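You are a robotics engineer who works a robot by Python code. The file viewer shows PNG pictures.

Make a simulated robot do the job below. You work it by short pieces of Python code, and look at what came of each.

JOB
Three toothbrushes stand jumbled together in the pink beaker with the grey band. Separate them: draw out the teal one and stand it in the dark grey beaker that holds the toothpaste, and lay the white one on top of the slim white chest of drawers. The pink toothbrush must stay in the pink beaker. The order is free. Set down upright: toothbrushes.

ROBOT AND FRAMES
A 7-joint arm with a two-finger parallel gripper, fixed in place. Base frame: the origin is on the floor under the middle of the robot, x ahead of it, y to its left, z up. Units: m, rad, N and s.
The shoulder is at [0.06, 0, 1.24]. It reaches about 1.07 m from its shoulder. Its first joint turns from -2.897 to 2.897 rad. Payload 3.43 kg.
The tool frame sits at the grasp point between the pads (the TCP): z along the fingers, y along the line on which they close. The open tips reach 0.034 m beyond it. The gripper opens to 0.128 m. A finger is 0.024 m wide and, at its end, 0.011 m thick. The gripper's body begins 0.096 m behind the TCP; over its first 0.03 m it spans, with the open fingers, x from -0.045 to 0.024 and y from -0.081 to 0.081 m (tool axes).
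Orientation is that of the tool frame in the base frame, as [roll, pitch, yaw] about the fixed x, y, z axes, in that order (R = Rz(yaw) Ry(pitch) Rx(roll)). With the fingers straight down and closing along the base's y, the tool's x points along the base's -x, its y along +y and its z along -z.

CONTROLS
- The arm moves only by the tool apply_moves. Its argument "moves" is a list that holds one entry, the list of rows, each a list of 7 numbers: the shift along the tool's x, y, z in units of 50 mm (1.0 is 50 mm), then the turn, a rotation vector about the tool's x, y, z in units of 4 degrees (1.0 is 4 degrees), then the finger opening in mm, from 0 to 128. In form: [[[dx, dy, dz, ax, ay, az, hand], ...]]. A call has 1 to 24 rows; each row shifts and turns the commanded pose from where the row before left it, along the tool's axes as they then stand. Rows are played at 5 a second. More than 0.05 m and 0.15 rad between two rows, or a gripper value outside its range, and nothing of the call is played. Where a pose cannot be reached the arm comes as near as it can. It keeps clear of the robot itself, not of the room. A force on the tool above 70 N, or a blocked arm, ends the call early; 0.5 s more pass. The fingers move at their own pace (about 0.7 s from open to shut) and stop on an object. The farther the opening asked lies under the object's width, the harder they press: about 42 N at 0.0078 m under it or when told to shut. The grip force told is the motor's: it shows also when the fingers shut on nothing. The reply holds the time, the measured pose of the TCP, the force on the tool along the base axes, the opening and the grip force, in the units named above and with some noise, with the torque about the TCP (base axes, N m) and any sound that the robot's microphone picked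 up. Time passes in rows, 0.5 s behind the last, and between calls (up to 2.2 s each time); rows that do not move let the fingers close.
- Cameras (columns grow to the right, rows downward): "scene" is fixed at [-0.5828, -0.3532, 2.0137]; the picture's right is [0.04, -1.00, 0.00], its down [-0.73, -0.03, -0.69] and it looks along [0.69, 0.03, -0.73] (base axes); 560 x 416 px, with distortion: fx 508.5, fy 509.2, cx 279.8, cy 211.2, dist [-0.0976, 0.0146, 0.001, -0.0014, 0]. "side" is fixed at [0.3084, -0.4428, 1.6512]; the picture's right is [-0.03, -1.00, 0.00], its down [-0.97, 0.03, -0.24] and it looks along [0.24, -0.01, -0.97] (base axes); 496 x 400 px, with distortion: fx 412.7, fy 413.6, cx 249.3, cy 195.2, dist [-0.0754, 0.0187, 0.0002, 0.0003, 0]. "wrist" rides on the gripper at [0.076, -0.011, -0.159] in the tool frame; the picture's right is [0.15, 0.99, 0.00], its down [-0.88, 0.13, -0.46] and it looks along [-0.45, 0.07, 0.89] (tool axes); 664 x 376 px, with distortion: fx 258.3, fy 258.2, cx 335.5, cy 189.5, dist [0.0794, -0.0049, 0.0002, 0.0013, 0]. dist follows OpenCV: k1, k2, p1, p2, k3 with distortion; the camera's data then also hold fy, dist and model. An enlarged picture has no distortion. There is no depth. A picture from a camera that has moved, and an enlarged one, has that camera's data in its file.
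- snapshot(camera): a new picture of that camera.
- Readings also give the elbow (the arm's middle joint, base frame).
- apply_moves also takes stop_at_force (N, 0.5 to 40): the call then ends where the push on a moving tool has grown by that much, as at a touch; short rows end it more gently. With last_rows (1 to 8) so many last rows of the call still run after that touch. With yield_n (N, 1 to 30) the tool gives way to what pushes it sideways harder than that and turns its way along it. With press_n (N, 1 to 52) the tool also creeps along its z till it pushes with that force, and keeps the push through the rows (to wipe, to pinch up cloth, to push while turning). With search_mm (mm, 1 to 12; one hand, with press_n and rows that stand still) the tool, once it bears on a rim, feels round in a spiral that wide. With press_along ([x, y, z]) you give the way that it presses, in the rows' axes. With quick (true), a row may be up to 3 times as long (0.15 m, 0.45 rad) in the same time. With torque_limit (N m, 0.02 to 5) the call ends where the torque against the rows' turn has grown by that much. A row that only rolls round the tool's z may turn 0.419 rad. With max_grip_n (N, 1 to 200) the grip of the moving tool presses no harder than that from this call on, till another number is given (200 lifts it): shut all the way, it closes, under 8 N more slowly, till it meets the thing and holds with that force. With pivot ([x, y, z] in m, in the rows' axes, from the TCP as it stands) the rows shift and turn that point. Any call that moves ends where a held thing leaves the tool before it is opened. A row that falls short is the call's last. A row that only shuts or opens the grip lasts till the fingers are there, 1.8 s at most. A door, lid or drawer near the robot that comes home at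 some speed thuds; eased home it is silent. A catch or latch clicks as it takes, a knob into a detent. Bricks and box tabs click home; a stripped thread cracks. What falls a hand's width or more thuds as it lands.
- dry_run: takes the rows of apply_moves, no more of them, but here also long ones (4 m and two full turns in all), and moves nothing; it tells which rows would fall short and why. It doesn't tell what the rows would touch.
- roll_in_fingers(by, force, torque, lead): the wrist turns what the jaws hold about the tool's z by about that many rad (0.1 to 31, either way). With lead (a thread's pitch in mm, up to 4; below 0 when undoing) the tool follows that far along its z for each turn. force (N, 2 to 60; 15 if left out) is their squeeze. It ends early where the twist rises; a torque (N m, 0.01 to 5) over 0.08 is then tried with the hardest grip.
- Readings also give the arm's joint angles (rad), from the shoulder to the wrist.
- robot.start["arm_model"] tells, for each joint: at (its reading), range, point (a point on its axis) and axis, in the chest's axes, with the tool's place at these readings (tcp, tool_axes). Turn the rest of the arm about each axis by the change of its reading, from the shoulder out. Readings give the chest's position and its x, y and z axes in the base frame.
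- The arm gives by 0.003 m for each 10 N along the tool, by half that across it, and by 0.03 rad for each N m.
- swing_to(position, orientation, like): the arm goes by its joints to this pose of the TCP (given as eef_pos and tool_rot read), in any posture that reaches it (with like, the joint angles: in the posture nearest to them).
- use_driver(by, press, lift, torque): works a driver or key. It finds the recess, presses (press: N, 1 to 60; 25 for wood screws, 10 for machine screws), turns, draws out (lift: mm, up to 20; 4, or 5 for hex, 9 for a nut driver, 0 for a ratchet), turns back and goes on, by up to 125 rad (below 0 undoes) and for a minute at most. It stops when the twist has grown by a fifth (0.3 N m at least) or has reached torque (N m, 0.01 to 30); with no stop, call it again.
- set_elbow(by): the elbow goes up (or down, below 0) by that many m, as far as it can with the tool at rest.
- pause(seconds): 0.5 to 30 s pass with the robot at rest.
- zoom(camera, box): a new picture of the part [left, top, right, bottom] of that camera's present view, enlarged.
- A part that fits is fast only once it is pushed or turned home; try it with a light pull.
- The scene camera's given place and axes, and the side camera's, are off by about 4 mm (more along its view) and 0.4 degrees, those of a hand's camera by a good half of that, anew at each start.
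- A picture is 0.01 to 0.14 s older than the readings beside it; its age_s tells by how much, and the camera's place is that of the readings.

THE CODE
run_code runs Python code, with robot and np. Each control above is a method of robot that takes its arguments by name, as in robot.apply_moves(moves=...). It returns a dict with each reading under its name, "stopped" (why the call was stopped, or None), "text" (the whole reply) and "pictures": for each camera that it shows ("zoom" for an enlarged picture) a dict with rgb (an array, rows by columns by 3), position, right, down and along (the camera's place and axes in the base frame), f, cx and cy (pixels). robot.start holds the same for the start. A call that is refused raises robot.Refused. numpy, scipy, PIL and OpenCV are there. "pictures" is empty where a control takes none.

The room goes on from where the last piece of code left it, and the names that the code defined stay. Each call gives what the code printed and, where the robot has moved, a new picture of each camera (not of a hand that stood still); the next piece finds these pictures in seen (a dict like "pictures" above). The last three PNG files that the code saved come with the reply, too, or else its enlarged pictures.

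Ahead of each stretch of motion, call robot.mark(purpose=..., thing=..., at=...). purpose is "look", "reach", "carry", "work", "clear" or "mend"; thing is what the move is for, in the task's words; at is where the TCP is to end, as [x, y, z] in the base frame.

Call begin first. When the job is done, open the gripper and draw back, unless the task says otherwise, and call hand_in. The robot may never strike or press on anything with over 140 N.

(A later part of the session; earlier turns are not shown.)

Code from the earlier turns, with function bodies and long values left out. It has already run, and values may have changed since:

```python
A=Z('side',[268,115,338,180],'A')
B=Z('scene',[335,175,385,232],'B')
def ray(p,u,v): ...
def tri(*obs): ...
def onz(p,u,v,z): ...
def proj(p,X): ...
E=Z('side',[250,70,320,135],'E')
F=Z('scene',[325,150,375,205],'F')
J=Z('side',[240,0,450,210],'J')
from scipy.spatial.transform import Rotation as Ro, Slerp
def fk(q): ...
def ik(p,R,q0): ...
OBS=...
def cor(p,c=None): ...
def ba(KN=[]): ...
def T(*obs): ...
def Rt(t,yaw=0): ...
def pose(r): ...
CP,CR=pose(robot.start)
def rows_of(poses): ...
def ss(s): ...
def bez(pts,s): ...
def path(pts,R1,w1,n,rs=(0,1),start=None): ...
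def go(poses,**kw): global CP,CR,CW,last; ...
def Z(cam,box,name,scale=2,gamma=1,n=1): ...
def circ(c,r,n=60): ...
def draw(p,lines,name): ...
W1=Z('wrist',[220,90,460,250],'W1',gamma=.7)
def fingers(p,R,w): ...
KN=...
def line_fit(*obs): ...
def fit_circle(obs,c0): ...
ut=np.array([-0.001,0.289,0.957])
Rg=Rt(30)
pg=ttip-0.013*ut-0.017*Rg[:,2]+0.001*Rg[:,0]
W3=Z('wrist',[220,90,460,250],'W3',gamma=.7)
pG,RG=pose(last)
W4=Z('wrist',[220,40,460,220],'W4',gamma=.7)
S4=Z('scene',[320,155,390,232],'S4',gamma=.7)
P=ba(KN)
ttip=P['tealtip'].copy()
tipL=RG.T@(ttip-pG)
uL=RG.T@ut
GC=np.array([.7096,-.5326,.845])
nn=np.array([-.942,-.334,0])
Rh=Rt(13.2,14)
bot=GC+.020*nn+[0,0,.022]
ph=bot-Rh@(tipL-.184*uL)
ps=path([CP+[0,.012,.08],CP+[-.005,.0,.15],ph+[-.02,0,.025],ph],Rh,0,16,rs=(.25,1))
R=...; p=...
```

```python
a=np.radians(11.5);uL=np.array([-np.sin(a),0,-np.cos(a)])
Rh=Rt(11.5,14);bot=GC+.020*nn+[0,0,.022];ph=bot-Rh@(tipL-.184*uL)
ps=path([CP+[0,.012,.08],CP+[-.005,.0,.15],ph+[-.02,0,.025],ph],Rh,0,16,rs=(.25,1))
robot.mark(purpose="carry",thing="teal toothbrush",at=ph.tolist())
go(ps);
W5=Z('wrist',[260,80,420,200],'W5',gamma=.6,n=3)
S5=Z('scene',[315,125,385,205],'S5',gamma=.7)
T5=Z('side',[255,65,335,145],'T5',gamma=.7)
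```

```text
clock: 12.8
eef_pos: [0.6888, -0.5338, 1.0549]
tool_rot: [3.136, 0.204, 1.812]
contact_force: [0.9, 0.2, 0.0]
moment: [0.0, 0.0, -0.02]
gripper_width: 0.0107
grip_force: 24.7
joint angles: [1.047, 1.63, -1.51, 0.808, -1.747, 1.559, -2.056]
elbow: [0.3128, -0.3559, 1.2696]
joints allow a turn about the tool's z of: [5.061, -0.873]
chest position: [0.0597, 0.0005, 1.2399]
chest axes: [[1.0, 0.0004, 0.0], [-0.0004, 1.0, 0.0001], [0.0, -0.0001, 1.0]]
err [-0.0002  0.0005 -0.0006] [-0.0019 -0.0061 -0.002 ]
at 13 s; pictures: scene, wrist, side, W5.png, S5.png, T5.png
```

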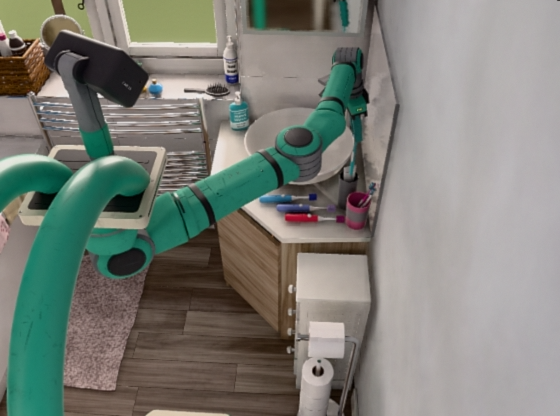

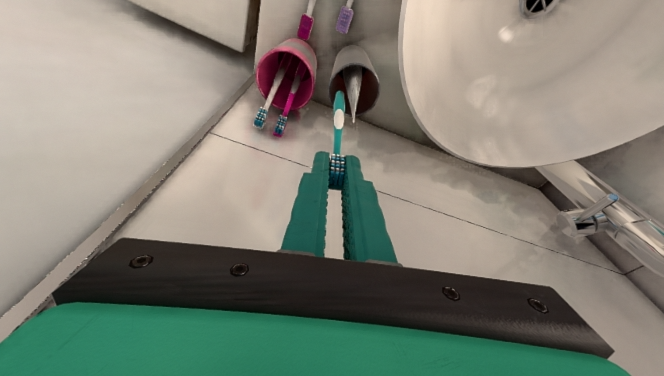

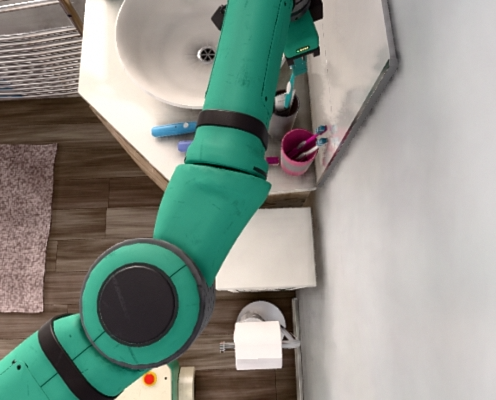

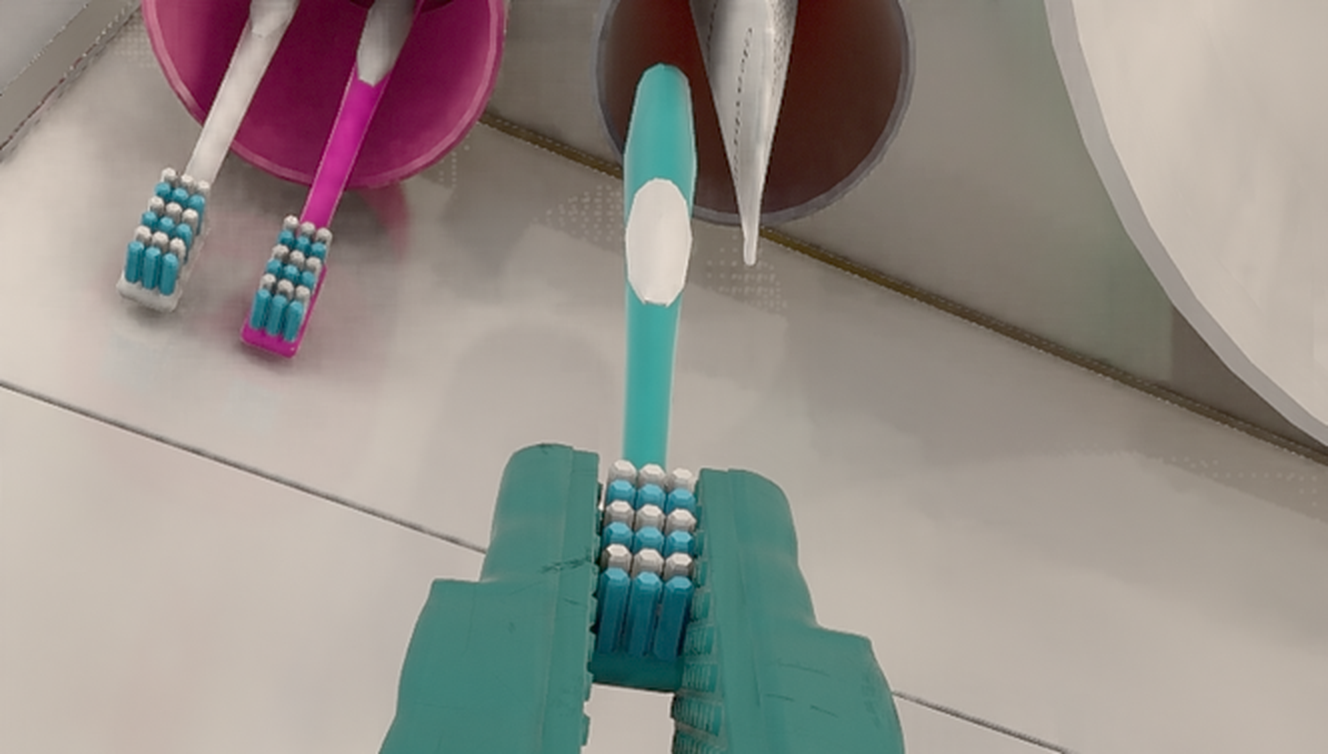

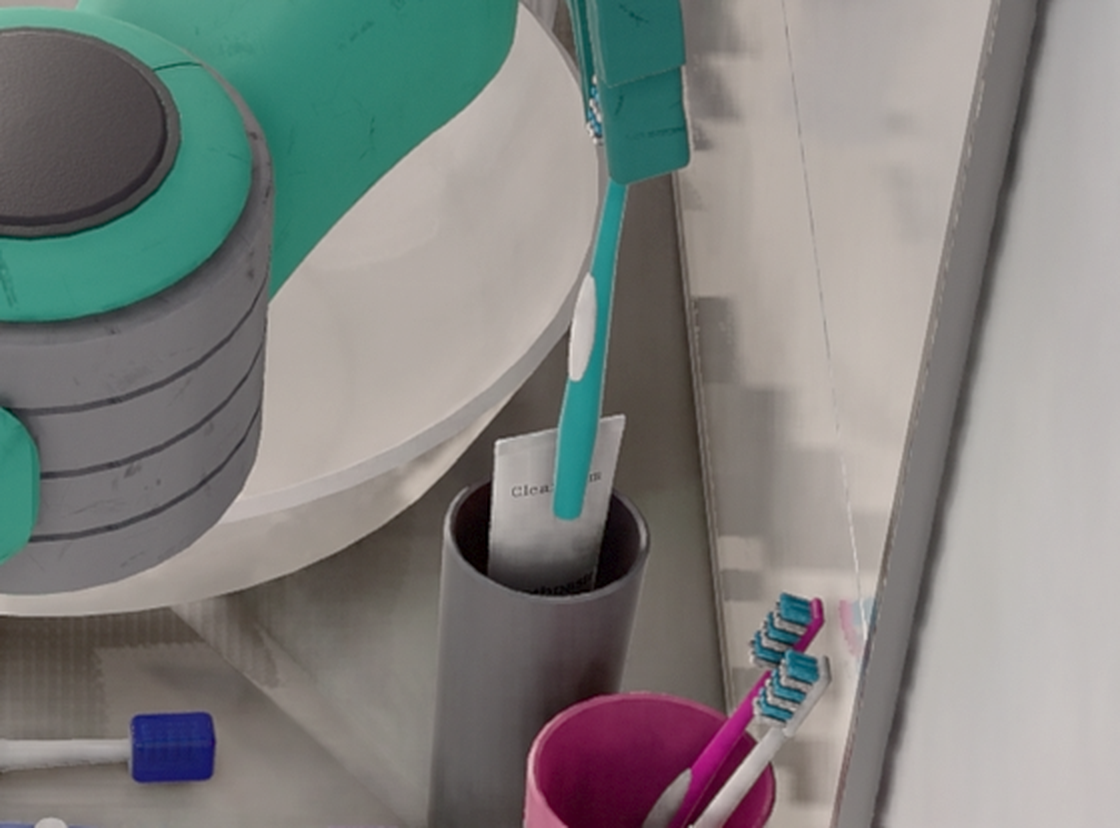

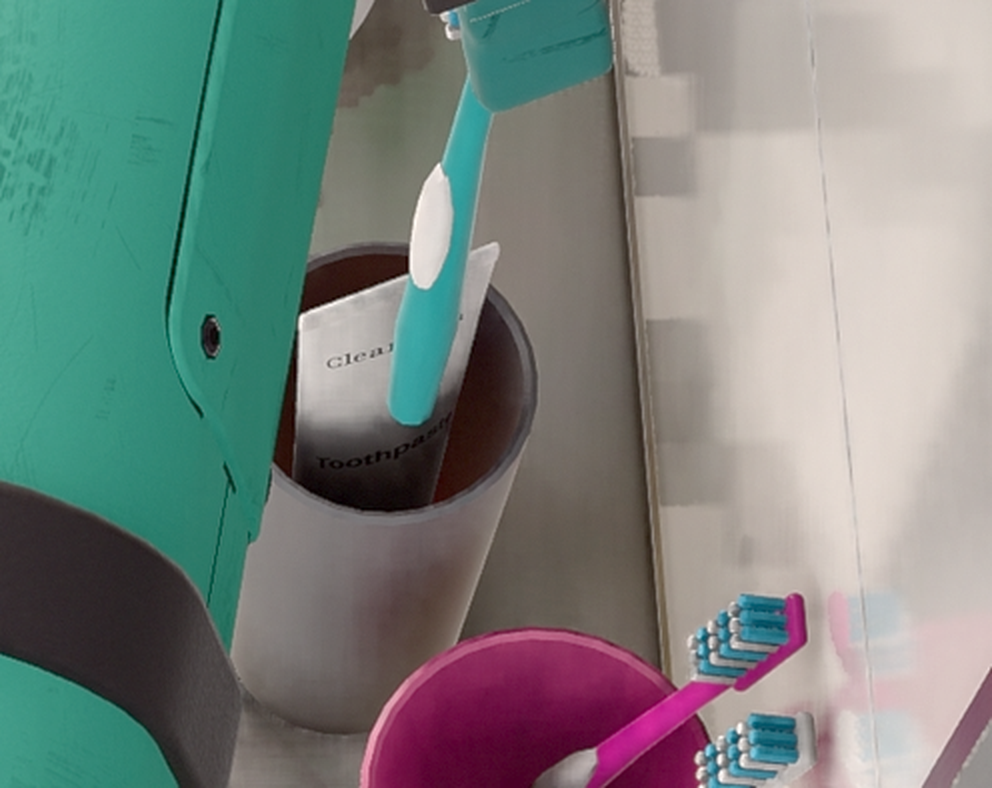

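```python
bt,e=T((W5,664,78),(S5,568,510),(T5,409,408));print(bt,e)
print(line_fit((W5,(664,78),(645,450)),(S5,(568,510),(617,190)),(T5,(409,408),(474,115))))
p,R=pose(last);botL=R.T@(bt-p);print(botL,np.linalg.norm(botL-tipL))
W6=Z('wrist',[300,40,410,130],'W6',gamma=.4,n=6)
draw(W6,[circ([.7098,-.5328,.8445],.034),circ([.7098,-.5328,.715],.027),circ([bt[0],bt[1],.78],.006)],'W6d')
```

```text
[ 0.6895 -0.5338  0.8726] [0.003, 0.0022, 0.0009]
(array([ 0.00161372, -0.01398239,  0.99990094]), array([1.54634760e+00, 7.80262140e-01, 2.89936961e-04]))
[ 0.03676805 -0.00031886  0.17855472] 0.1779329726274804
at 13 s; pictures: W6.png, W6d.png
```

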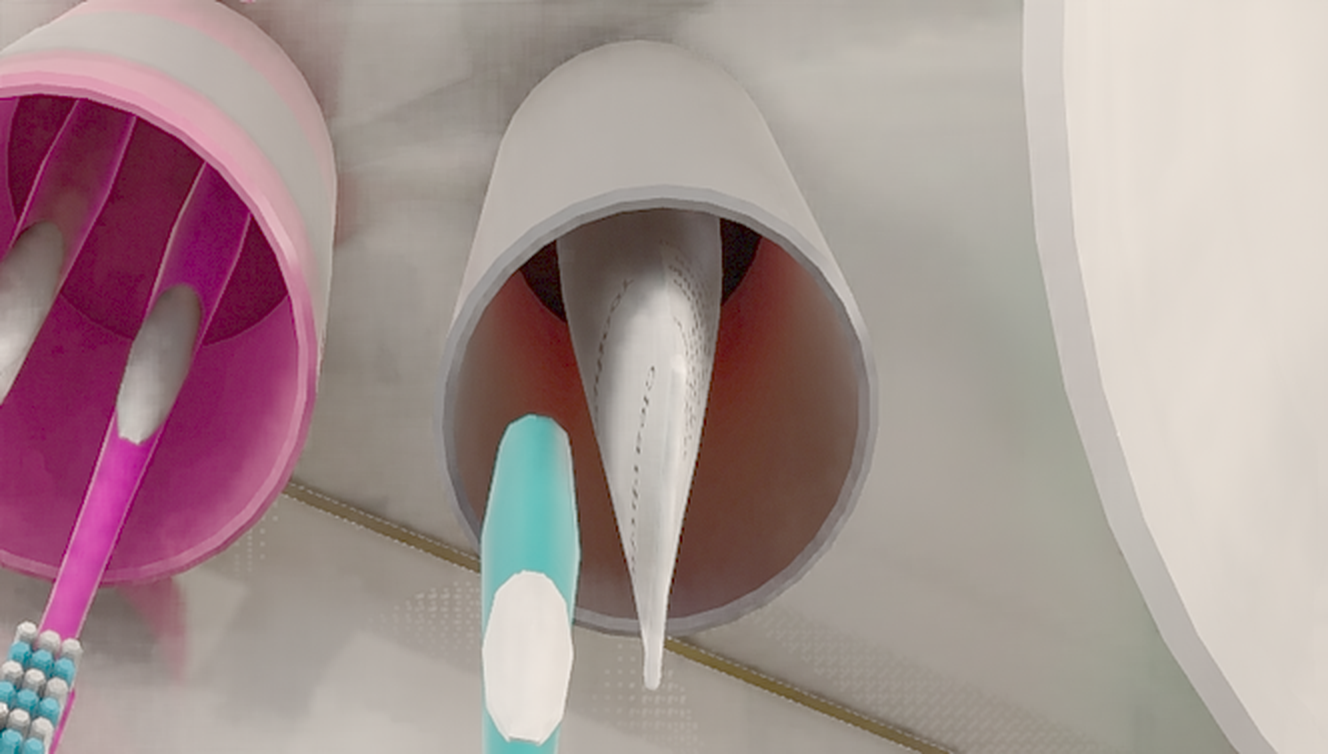

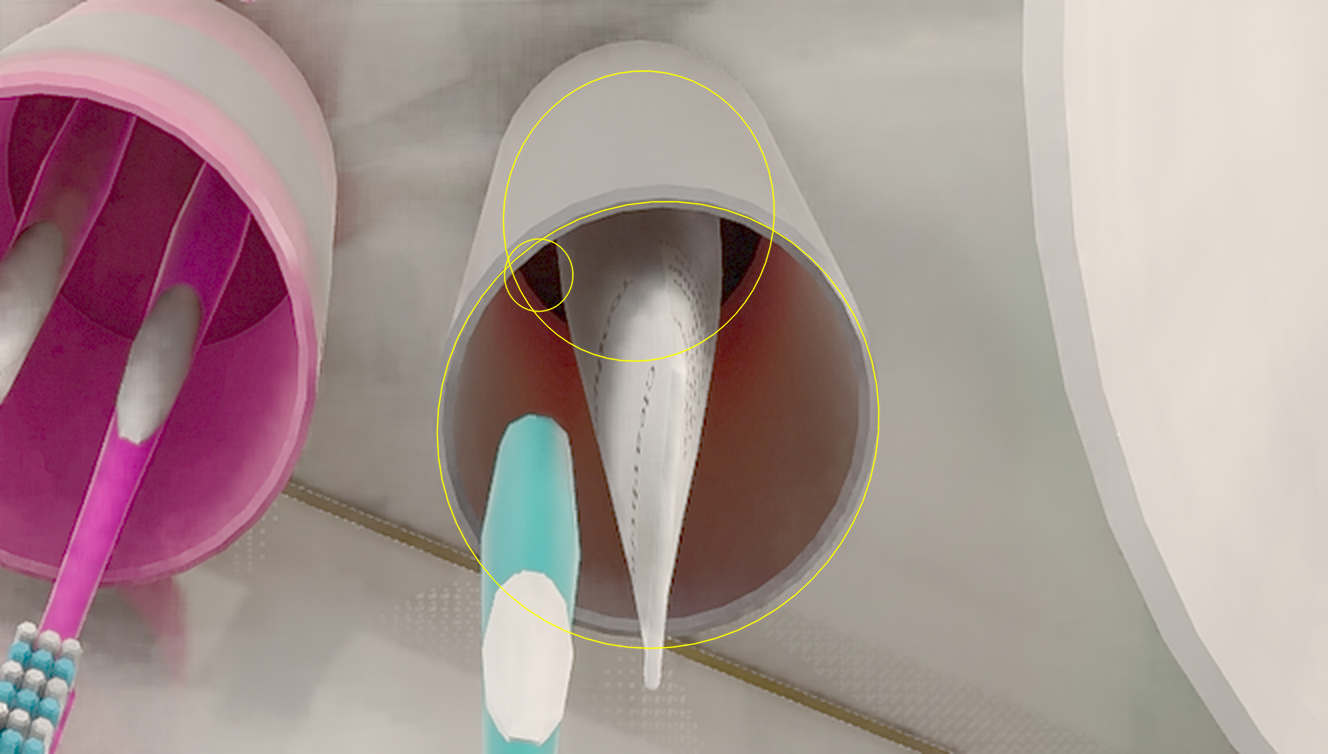

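```python
yh=Rh[:,1];xh=np.array([-yh[1],yh[0],0])
tgt=CP-0.002*yh-0.002*xh+[0,0,-0.118]
robot.mark(purpose="carry",thing="teal toothbrush",at=(tgt+[0,0,-.036]).tolist())
go(path([tgt+[0,0,.07],tgt],CR,0,10));
W7=Z('wrist',[260,70,420,200],'W7',gamma=.5,n=3)
S7=Z('scene',[315,135,385,215],'S7',gamma=.7)
T7=Z('side',[255,65,335,145],'T7',gamma=.7)
```

```text
clock: 15.1
eef_pos: [0.687, -0.536, 0.9368]
tool_rot: [-3.139, 0.202, 1.811]
contact_force: [0.3, 0.4, -0.1]
moment: [-0.06, -0.09, 0.0]
gripper_width: 0.0107
grip_force: 24.9
joint angles: [1.044, 1.496, -1.576, 0.796, -1.799, 1.422, -2.04]
elbow: [0.3116, -0.3534, 1.2077]
joints allow a turn about the tool's z of: [5.061, -0.873]
chest position: [0.0601, 0.0005, 1.2399]
chest axes: [[1.0, -0.0002, 0.0], [0.0002, 1.0, 0.0001], [0.0, -0.0001, 1.0]]
err [-0.0006  0.0007 -0.0007] [-0.0019  0.0022 -0.0047]
at 15 s; pictures: scene, wrist, side, W7.png, S7.png, T7.png
```

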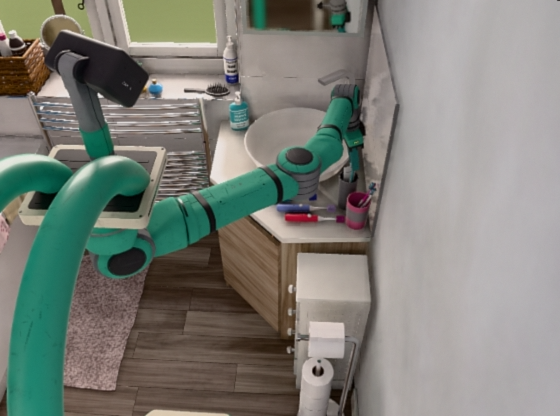

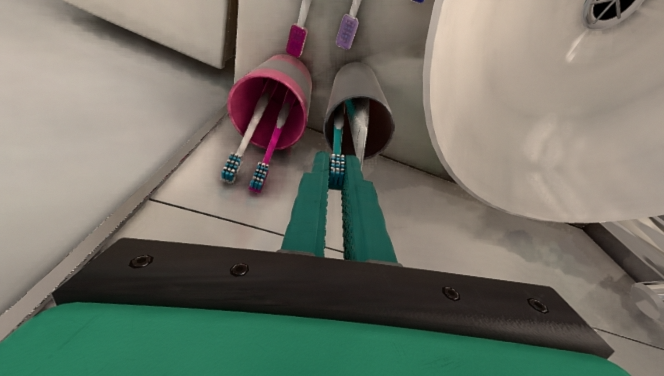

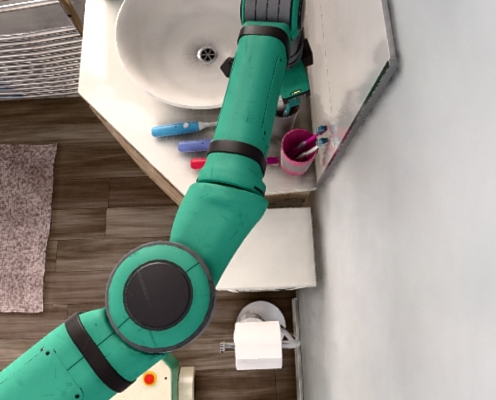

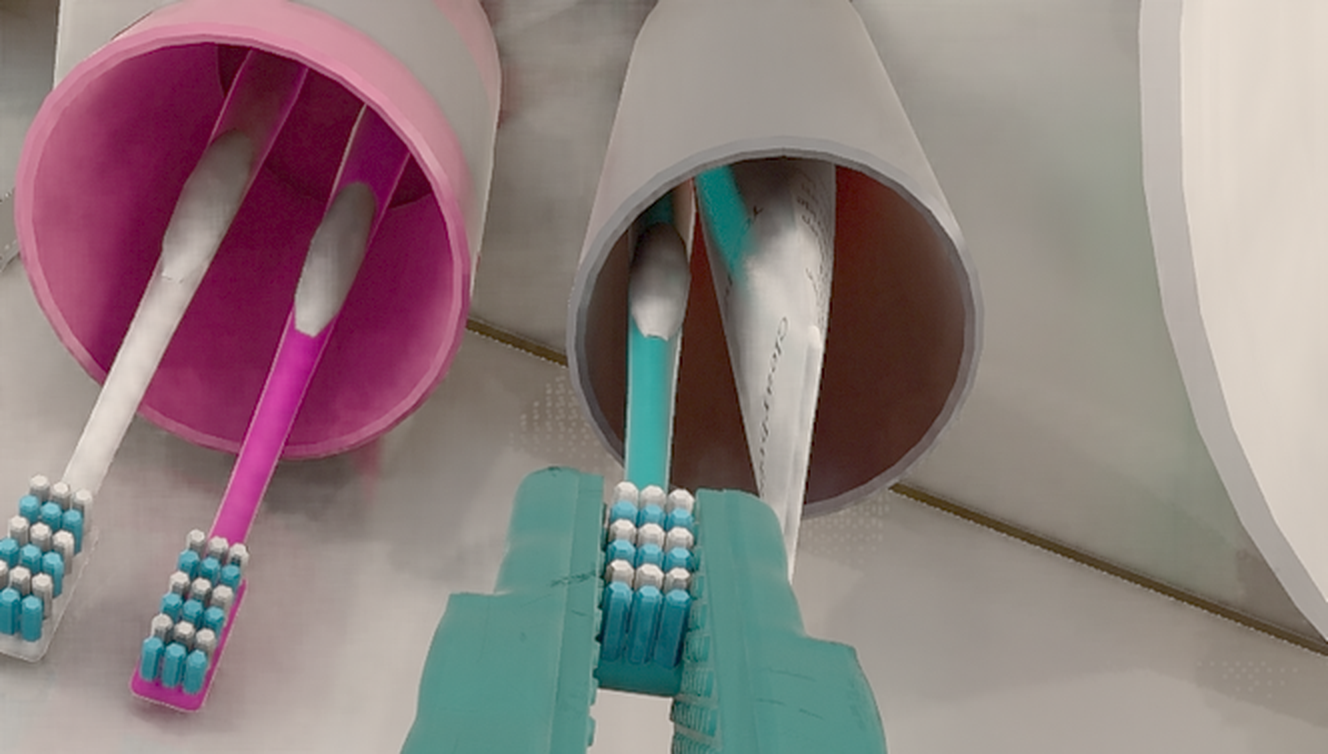

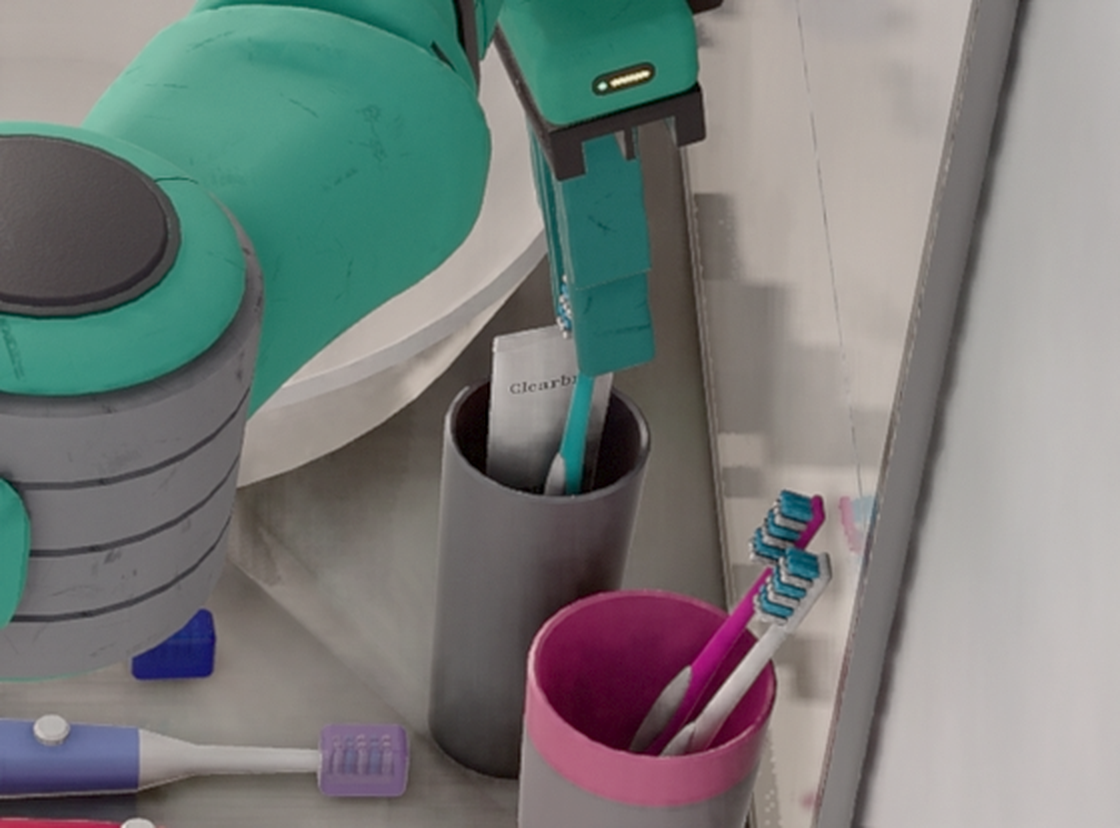

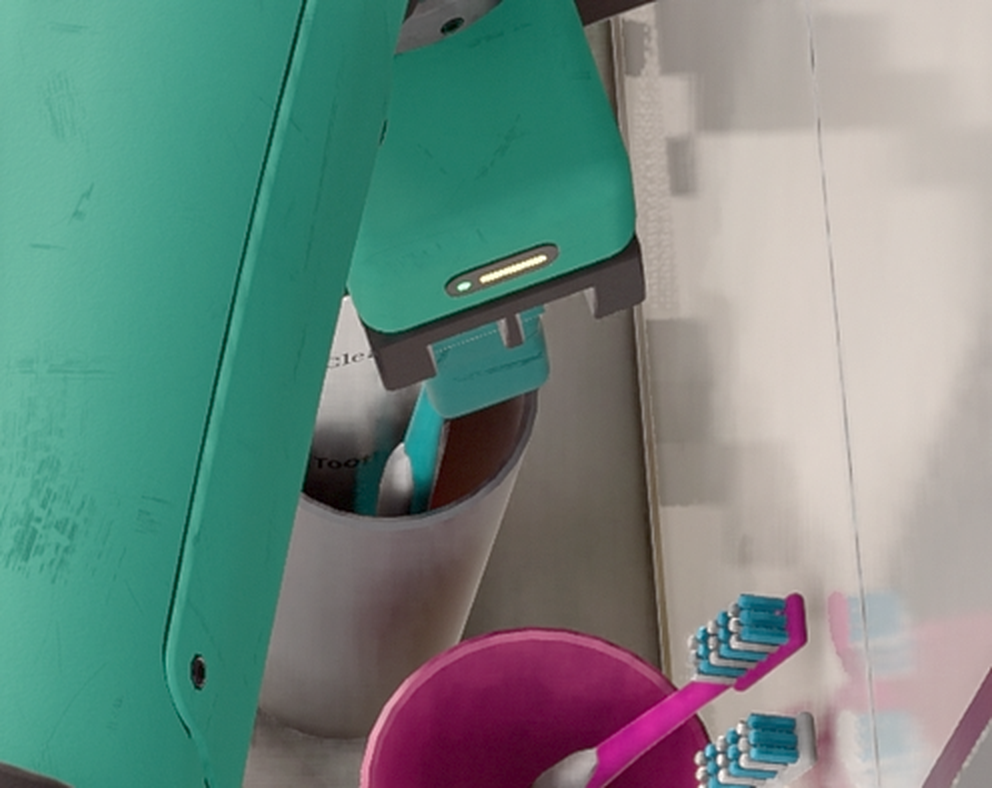

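```python
b0=CP+CR@botL
R2=Ro.from_rotvec(-xh*np.radians(1.7)).as_matrix()@CR
b1=b0+0.001*yh+[0,0,-.042];p2=b1-R2@botL;print(b0,b1,CP,p2)
rv=Ro.from_matrix(CR.T@R2).as_rotvec();ps=[]
for i in range(1,13):
    s=1-(1-i/12)**1.3;Ri=CR@Ro.from_rotvec(rv*min(1,s*2)).as_matrix();ps.append((b0+(b1-b0)*s-Ri@botL,Ri,0))
robot.mark(purpose="carry",thing="teal toothbrush",at=p2.tolist())
go(ps,stop_at_force=3);
W8=Z('wrist',[260,70,420,200],'W8',gamma=.5,n=3)
S8=Z('scene',[315,135,385,215],'S8',gamma=.7)
T8=Z('side',[255,65,335,145],'T8',gamma=.7)
```

```text
[ 0.68717092 -0.5363649   0.75515994] [ 0.68814122 -0.53612297  0.71315994] [ 0.68758478 -0.53670676  0.9374605 ] [ 0.68330741 -0.53777323  0.89538972]
clock: 18.1
eef_pos: [0.6837, -0.5373, 0.8983]
tool_rot: [3.114, 0.196, 1.808]
contact_force: [0.5, 0.4, 1.4]
moment: [0.03, -0.04, 0.03]
gripper_width: 0.0107
grip_force: 25.0
joint angles: [1.072, 1.435, -1.562, 0.824, -1.841, 1.37, -2.03]
elbow: [0.3, -0.3584, 1.1788]
joints allow a turn about the tool's z of: [5.236, -0.873]
chest position: [0.0601, 0.0005, 1.2399]
chest axes: [[1.0, -0.0002, 0.0001], [0.0002, 1.0, 0.0001], [-0.0001, -0.0001, 1.0]]
stopped in row 12: the force on the tool changed by as much as was asked; the commanded pose now lies on the row's line, as far along as the tool got
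err [0.0004 0.0005 0.0029] [ 0.0039  0.0036 -0.0016]
at 18 s; pictures: scene, wrist, side, W8.png, S8.png, T8.png
```

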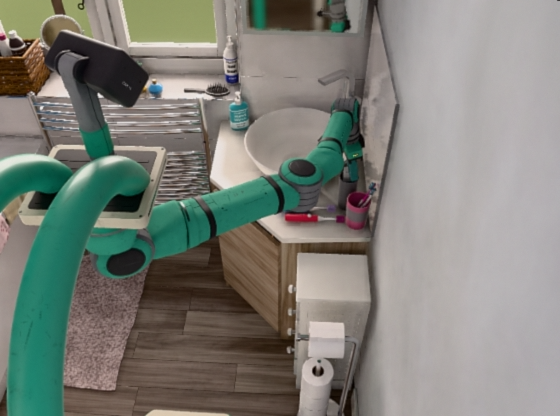

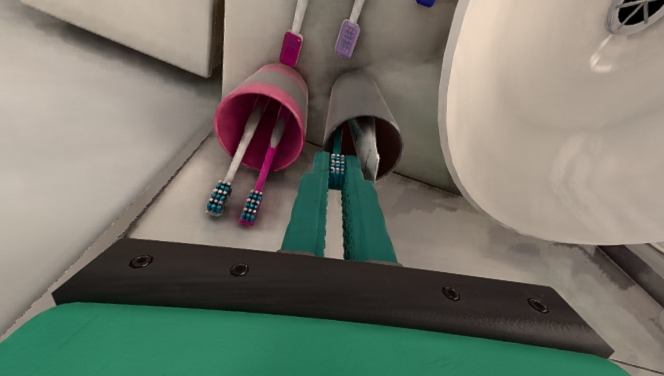

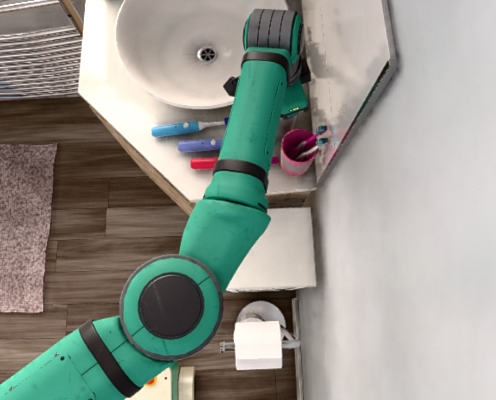

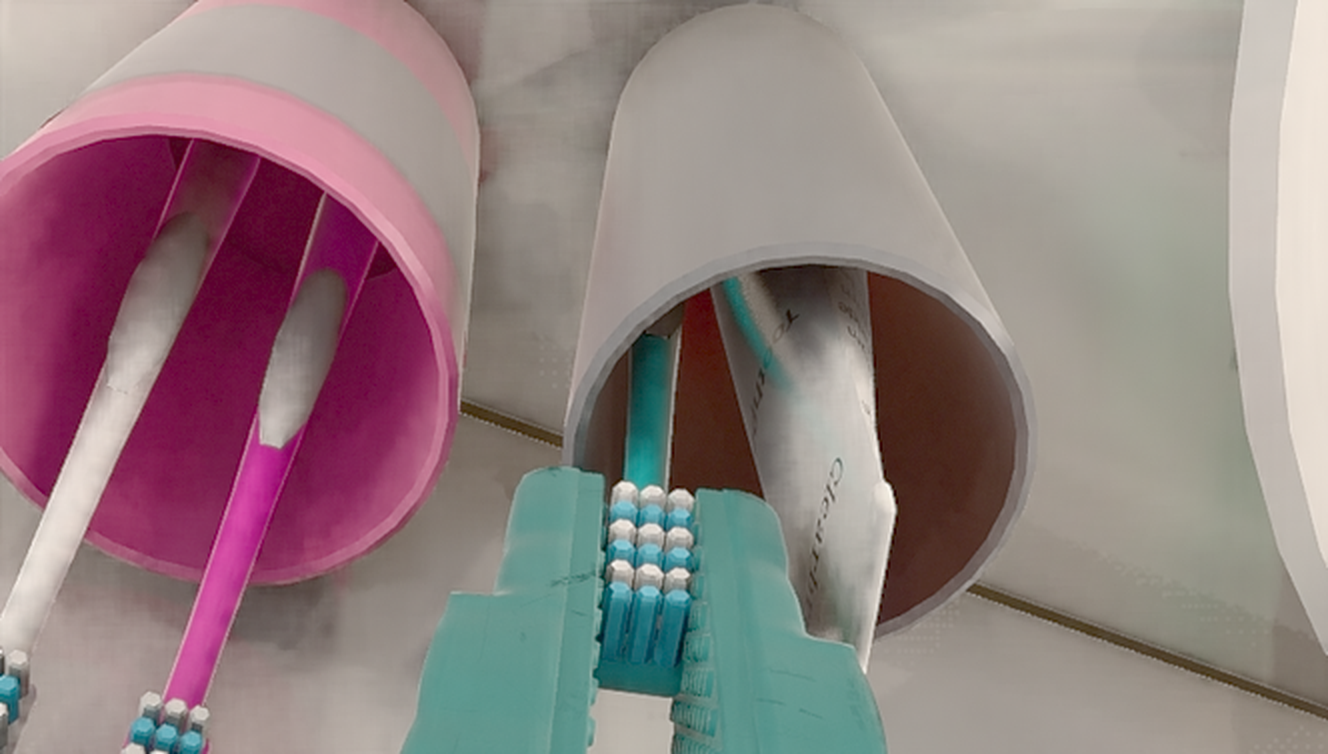

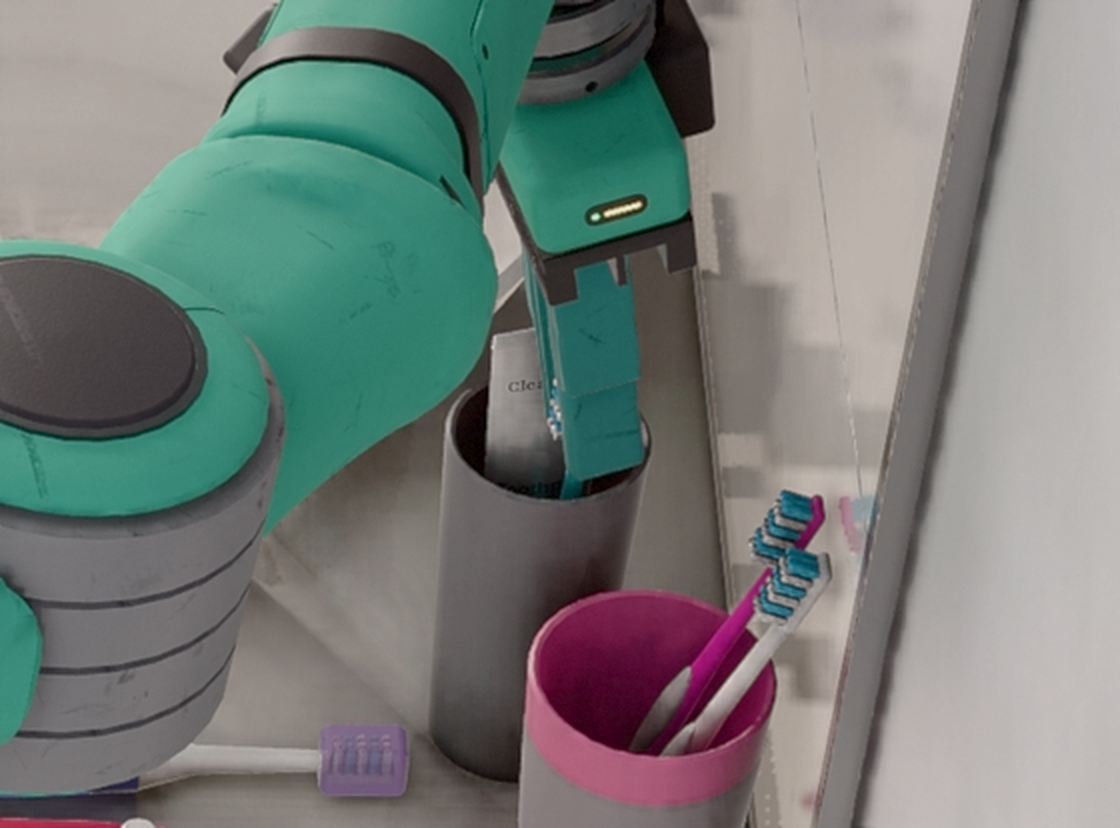

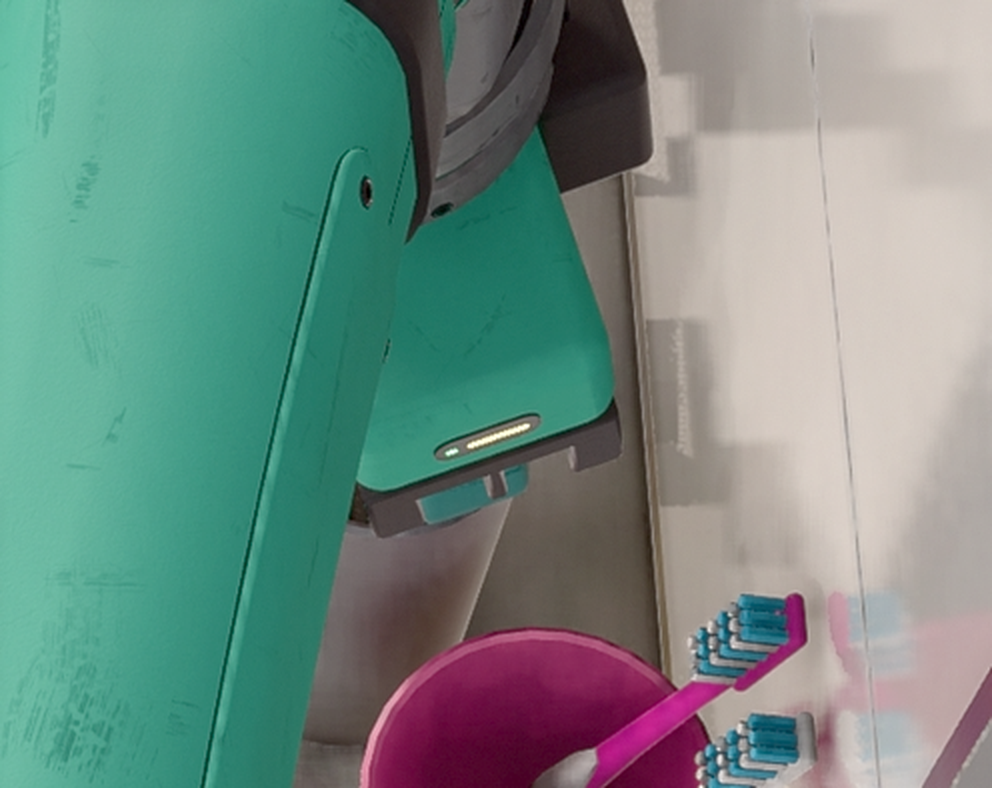

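```python
tgt=CP+[-0.003,0.006,.058]
robot.mark(purpose="clear",thing="teal toothbrush",at=tgt.tolist())
ps=[(CP,CR,19)]+path([CP+[0,0,.035],tgt],CR,19,6,start=(CP,CR,19))
go(ps);
W9=Z('wrist',[200,50,430,220],'W9',gamma=.6)
S9=Z('scene',[315,145,385,232],'S9',gamma=.7)
```

```text
clock: 19.8
eef_pos: [0.68, -0.5309, 0.9558]
tool_rot: [3.111, 0.2, 1.809]
contact_force: [0.6, 0.0, -0.1]
moment: [-0.04, -0.01, 0.03]
gripper_width: 0.0187
grip_force: 0.0
joint angles: [1.105, 1.504, -1.545, 0.911, -1.81, 1.44, -1.993]
elbow: [0.2908, -0.3668, 1.2127]
joints allow a turn about the tool's z of: [5.061, -0.873]
chest position: [0.0601, 0.0005, 1.2399]
chest axes: [[1.0, -0.0002, 0.0001], [0.0002, 1.0, 0.0001], [-0.0001, -0.0001, 1.0]]
err [-0.0007  0.0004 -0.0005] [-0.0032 -0.0038  0.0016]
at 20 s; pictures: scene, wrist, side, W9.png, S9.png
```

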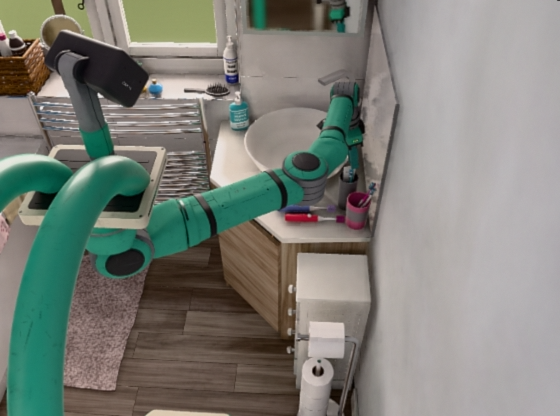

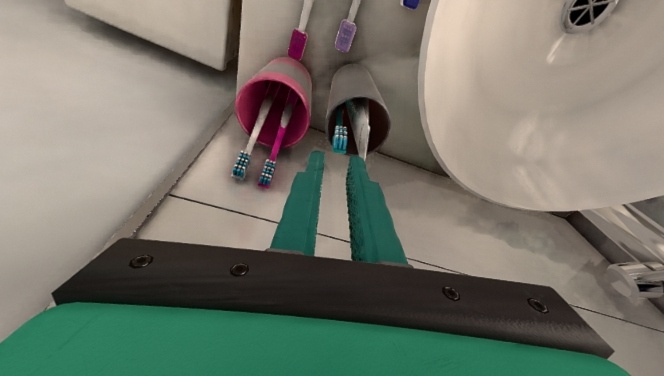

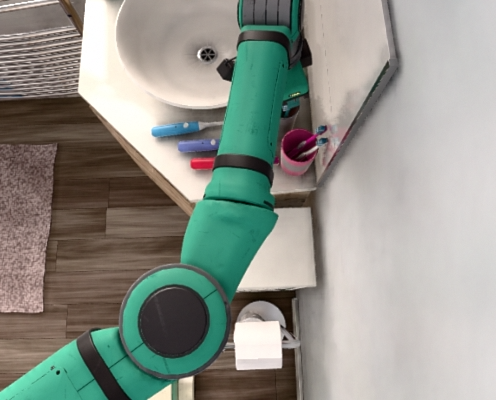

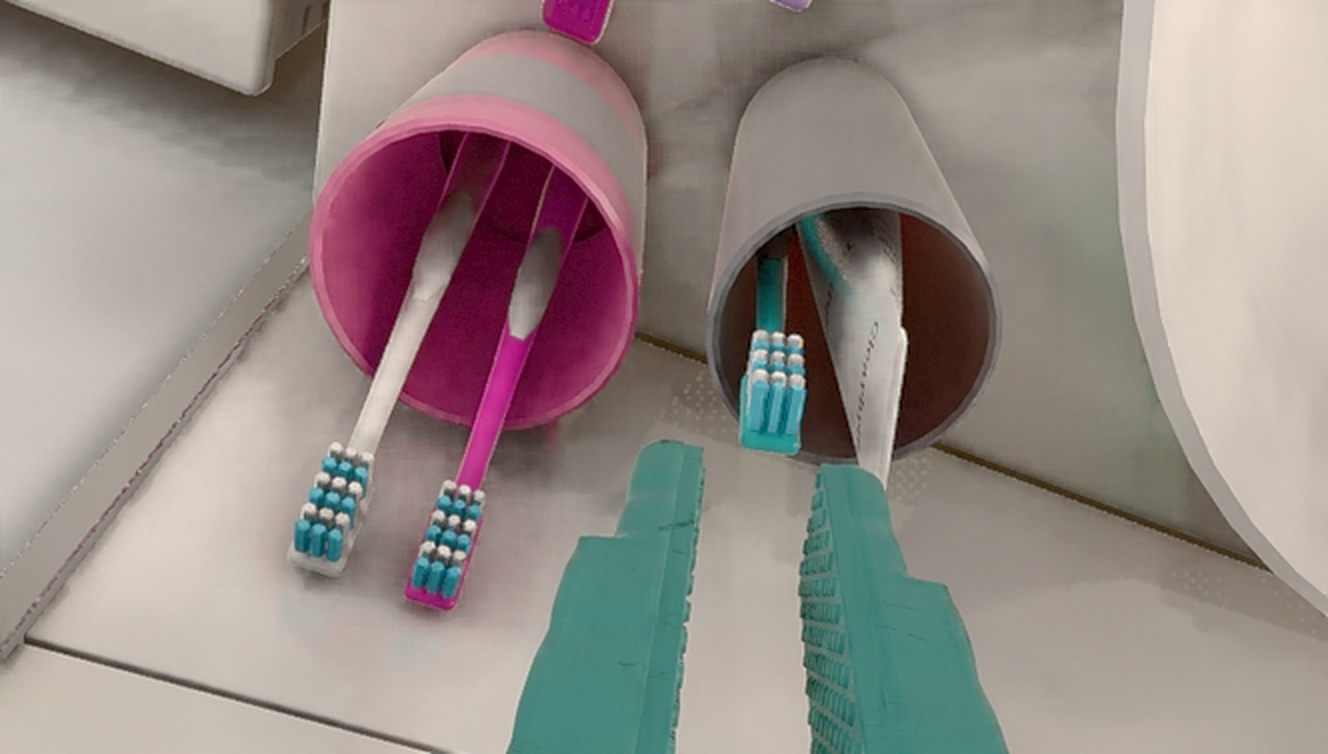

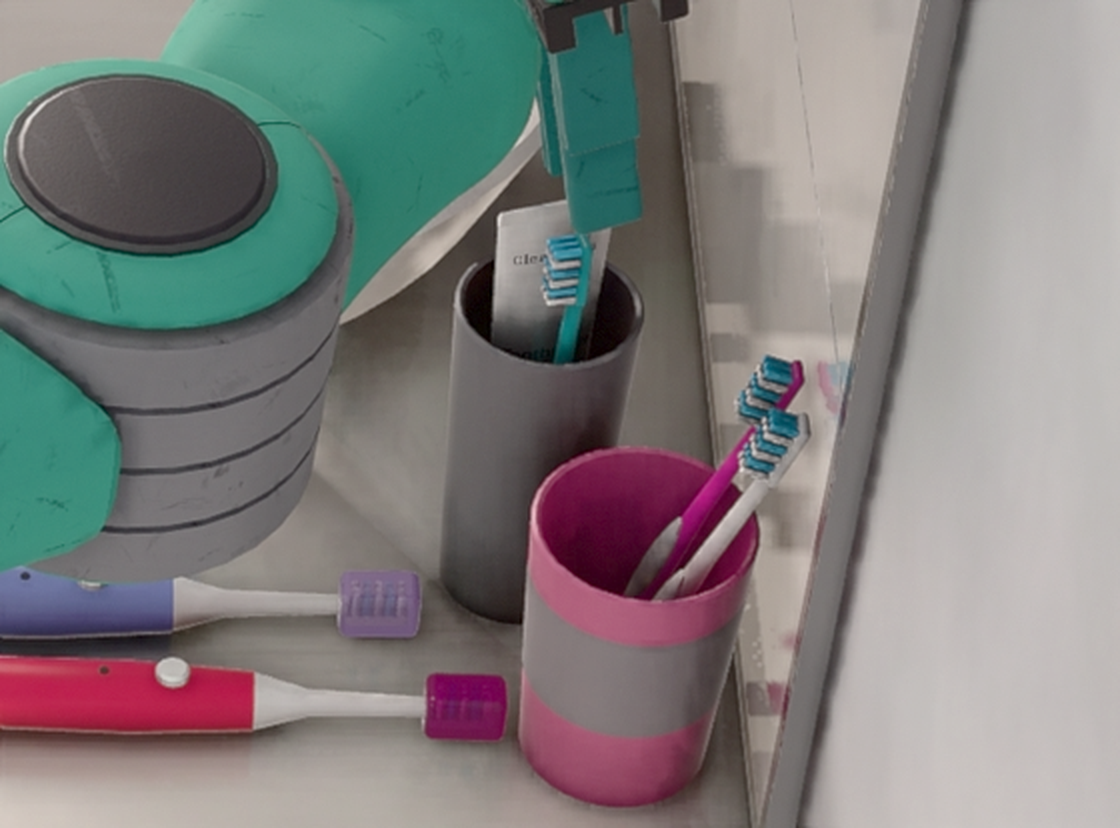

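```python
print('white tip',T((W9,313,568),(S9,804,424),(T8,807,736)),'pink',T((W9,430,603),(S9,798,372),(T8,796,618)))
uw,_=line_fit((W9,(313,568),(424,298)),(A,(787,297),(540,470)),(B,(789,208),(617,450)),(W1,(554,474),(591,175)));print(uw)
wtip=P['whitetip'].copy();gp=wtip-0.046*uw
Rw=Rt(58);pw=gp-0.026*Rw[:,2];print(gp,pw)
pre=pw-0.045*Rw[:,2]+[-.001,0,0]
ps=path([CP+[-.045,.02,.012],pre-0.05*Rw[:,2]+[0,0,.03],pre],Rw,15,13)
ps=[(p,R,15) for p,R,w in ps]
def boxd(X,lo,hi): return np.linalg.norm(np.maximum(0,np.maximum(np.array(lo)-X,X-np.array(hi))),axis=1).min()
obst=np.r_[[[.684,-.541,.897],P['pasteL'],P['pasteR'],P['whitetip'],P['pinktip']],circ(GC,.034),circ([.6205,-.5632,.8217],.04),circ([.885,-.375,.845],.185)]
q=np.array(last['joint angles'])
for p,R,w in ps+[(pw,Rw,15)]:
    X=(obst-p)@R;q,e=ik(p,R,q)
    print(p.round(3),[round(boxd(X,*b),3) for b in(([-.012,-.026,-.096],[.012,.026,.034]),([-.024,-.081,-.16],[.024,.081,-.096]),([-.06,-.025,-.16],[0,.025,-.096]),([0,-.03,-.19],[.1,.01,-.14]))],q.round(2),fk(q)[2][3].round(2))
print(robot.dry_run(moves=[rows_of(ps+[(pw,Rw,15)])])['text'])
```

```text
white tip (array([ 0.6061, -0.6097,  0.8867]), [0.0004, 0.0005, 0.0005]) pink (array([ 0.6323, -0.6099,  0.8862]), [0.0004, 0.0005, 0.0005])
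[ 0.00412093 -0.34880373  0.93718673]
[ 0.60782267 -0.59406272  0.84261502] [ 0.60782267 -0.57201347  0.85639292]
[ 0.678 -0.53   0.957] [np.float64(0.027), np.float64(0.157), np.float64(0.157), np.float64(0.201)] [ 1.11  1.51 -1.55  0.93 -1.82  1.44 -1.98] [ 0.29 -0.37  1.21]
[ 0.672 -0.527  0.958] [np.float64(0.029), np.float64(0.159), np.float64(0.159), np.float64(0.203)] [ 1.14  1.51 -1.57  1.01 -1.85  1.44 -1.91] [ 0.28 -0.38  1.21]
[ 0.663 -0.523  0.959] [np.float64(0.032), np.float64(0.161), np.float64(0.162), np.float64(0.206)] [ 1.18  1.52 -1.59  1.11 -1.9   1.44 -1.82] [ 0.26 -0.39  1.22]
[ 0.653 -0.518  0.958] [np.float64(0.033), np.float64(0.16), np.float64(0.163), np.float64(0.208)] [ 1.21  1.52 -1.62  1.23 -1.97  1.44 -1.71] [ 0.25 -0.39  1.22]
[ 0.642 -0.514  0.955] [np.float64(0.034), np.float64(0.157), np.float64(0.162), np.float64(0.204)] [ 1.24  1.53 -1.66  1.33 -2.06  1.45 -1.6 ] [ 0.24 -0.4   1.22]
[ 0.632 -0.51   0.948] [np.float64(0.037), np.float64(0.15), np.float64(0.159), np.float64(0.188)] [ 1.26  1.53 -1.71  1.41 -2.15  1.47 -1.48] [ 0.23 -0.4   1.22]
[ 0.623 -0.509  0.939] [np.float64(0.039), np.float64(0.141), np.float64(0.152), np.float64(0.169)] [ 1.26  1.52 -1.75  1.47 -2.25  1.5  -1.38] [ 0.23 -0.4   1.21]
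[ 0.616 -0.51   0.927] [np.float64(0.042), np.float64(0.128), np.float64(0.143), np.float64(0.148)] [ 1.25  1.51 -1.8   1.5  -2.34  1.53 -1.29] [ 0.23 -0.4   1.2 ]
[ 0.611 -0.514  0.914] [np.float64(0.045), np.float64(0.114), np.float64(0.133), np.float64(0.128)] [ 1.24  1.49 -1.85  1.51 -2.43  1.55 -1.21] [ 0.24 -0.4   1.2 ]
[ 0.608 -0.52   0.902] [np.float64(0.049), np.float64(0.099), np.float64(0.121), np.float64(0.11)] [ 1.22  1.48 -1.9   1.49 -2.5   1.57 -1.15] [ 0.24 -0.39  1.19]
[ 0.607 -0.526  0.891] [np.float64(0.04), np.float64(0.084), np.float64(0.111), np.float64(0.097)] [ 1.2   1.46 -1.93  1.46 -2.56  1.58 -1.11] [ 0.25 -0.39  1.18]
[ 0.607 -0.532  0.883] [np.float64(0.033), np.float64(0.074), np.float64(0.103), np.float64(0.089)] [ 1.19  1.44 -1.95  1.44 -2.59  1.58 -1.09] [ 0.25 -0.38  1.17]
[ 0.607 -0.534  0.88 ] [np.float64(0.03), np.float64(0.07), np.float64(0.101), np.float64(0.087)] [ 1.18  1.44 -1.96  1.43 -2.6   1.58 -1.08] [ 0.26 -0.38  1.17]
[ 0.608 -0.572  0.856] [np.float64(0.007), np.float64(0.03), np.float64(0.07), np.float64(0.083)] [ 1.18  1.41 -1.98  1.3  -2.62  1.48 -1.11] [ 0.26 -0.38  1.15]
every row is in reach
at 20 s; pictures: scene, wrist, side
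```

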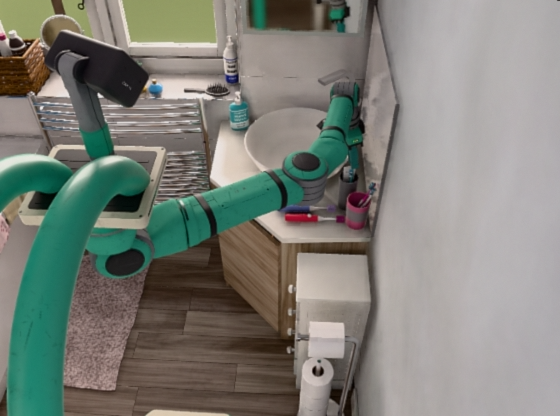

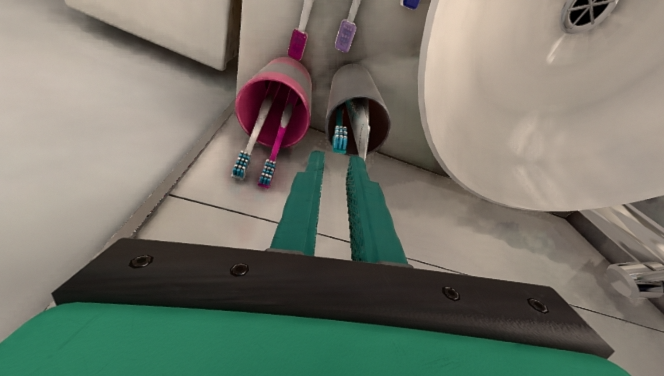

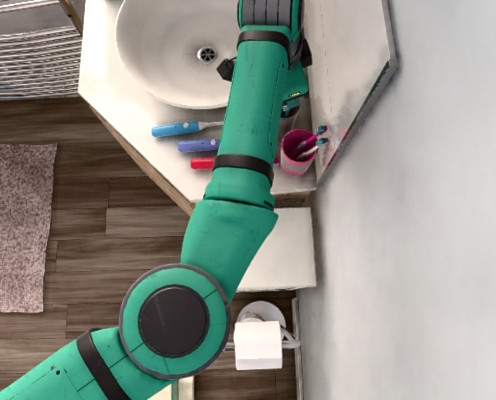

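```python
wtip=np.array([.6061,-.6098,.8862]);uw=np.array([0,-.348,.9375]);gp=wtip-0.046*uw
pw=gp-0.026*Rw[:,2];pre=pw-0.036*Rw[:,2]
ps=path([CP+[-.045,.02,.012],pre-0.05*Rw[:,2]+[0,0,.03],pre],Rw,15,13)
ps=[(p,R,15) for p,R,w in ps]
robot.mark(purpose="reach",thing="white toothbrush",at=pw.tolist())
go(ps);
W10=Z('wrist',[240,80,440,230],'W10',gamma=.7)
T10=Z('side',[260,105,340,180],'T10',gamma=.7)
S10=Z('scene',[325,160,385,232],'S10',gamma=.7)
```

```text
clock: 22.9
eef_pos: [0.6061, -0.5416, 0.875]
tool_rot: [3.134, 1.016, 1.566]
contact_force: [-0.2, 0.3, -0.1]
moment: [-0.01, 0.02, -0.01]
gripper_width: 0.0149
grip_force: 0.0
joint angles: [1.171, 1.457, -2.0, 1.408, -2.581, 1.552, -1.054]
elbow: [0.2597, -0.3819, 1.174]
joints allow a turn about the tool's z of: [4.189, -2.269]
chest position: [0.06, 0.0005, 1.2399]
chest axes: [[1.0, -0.0005, 0.0], [0.0005, 1.0, 0.0001], [0.0, -0.0001, 1.0]]
err [ 0.     -0.0004 -0.0009] [-0.0037 -0.004   0.0017]
at 23 s; pictures: scene, wrist, side, W10.png, T10.png, S10.png
```

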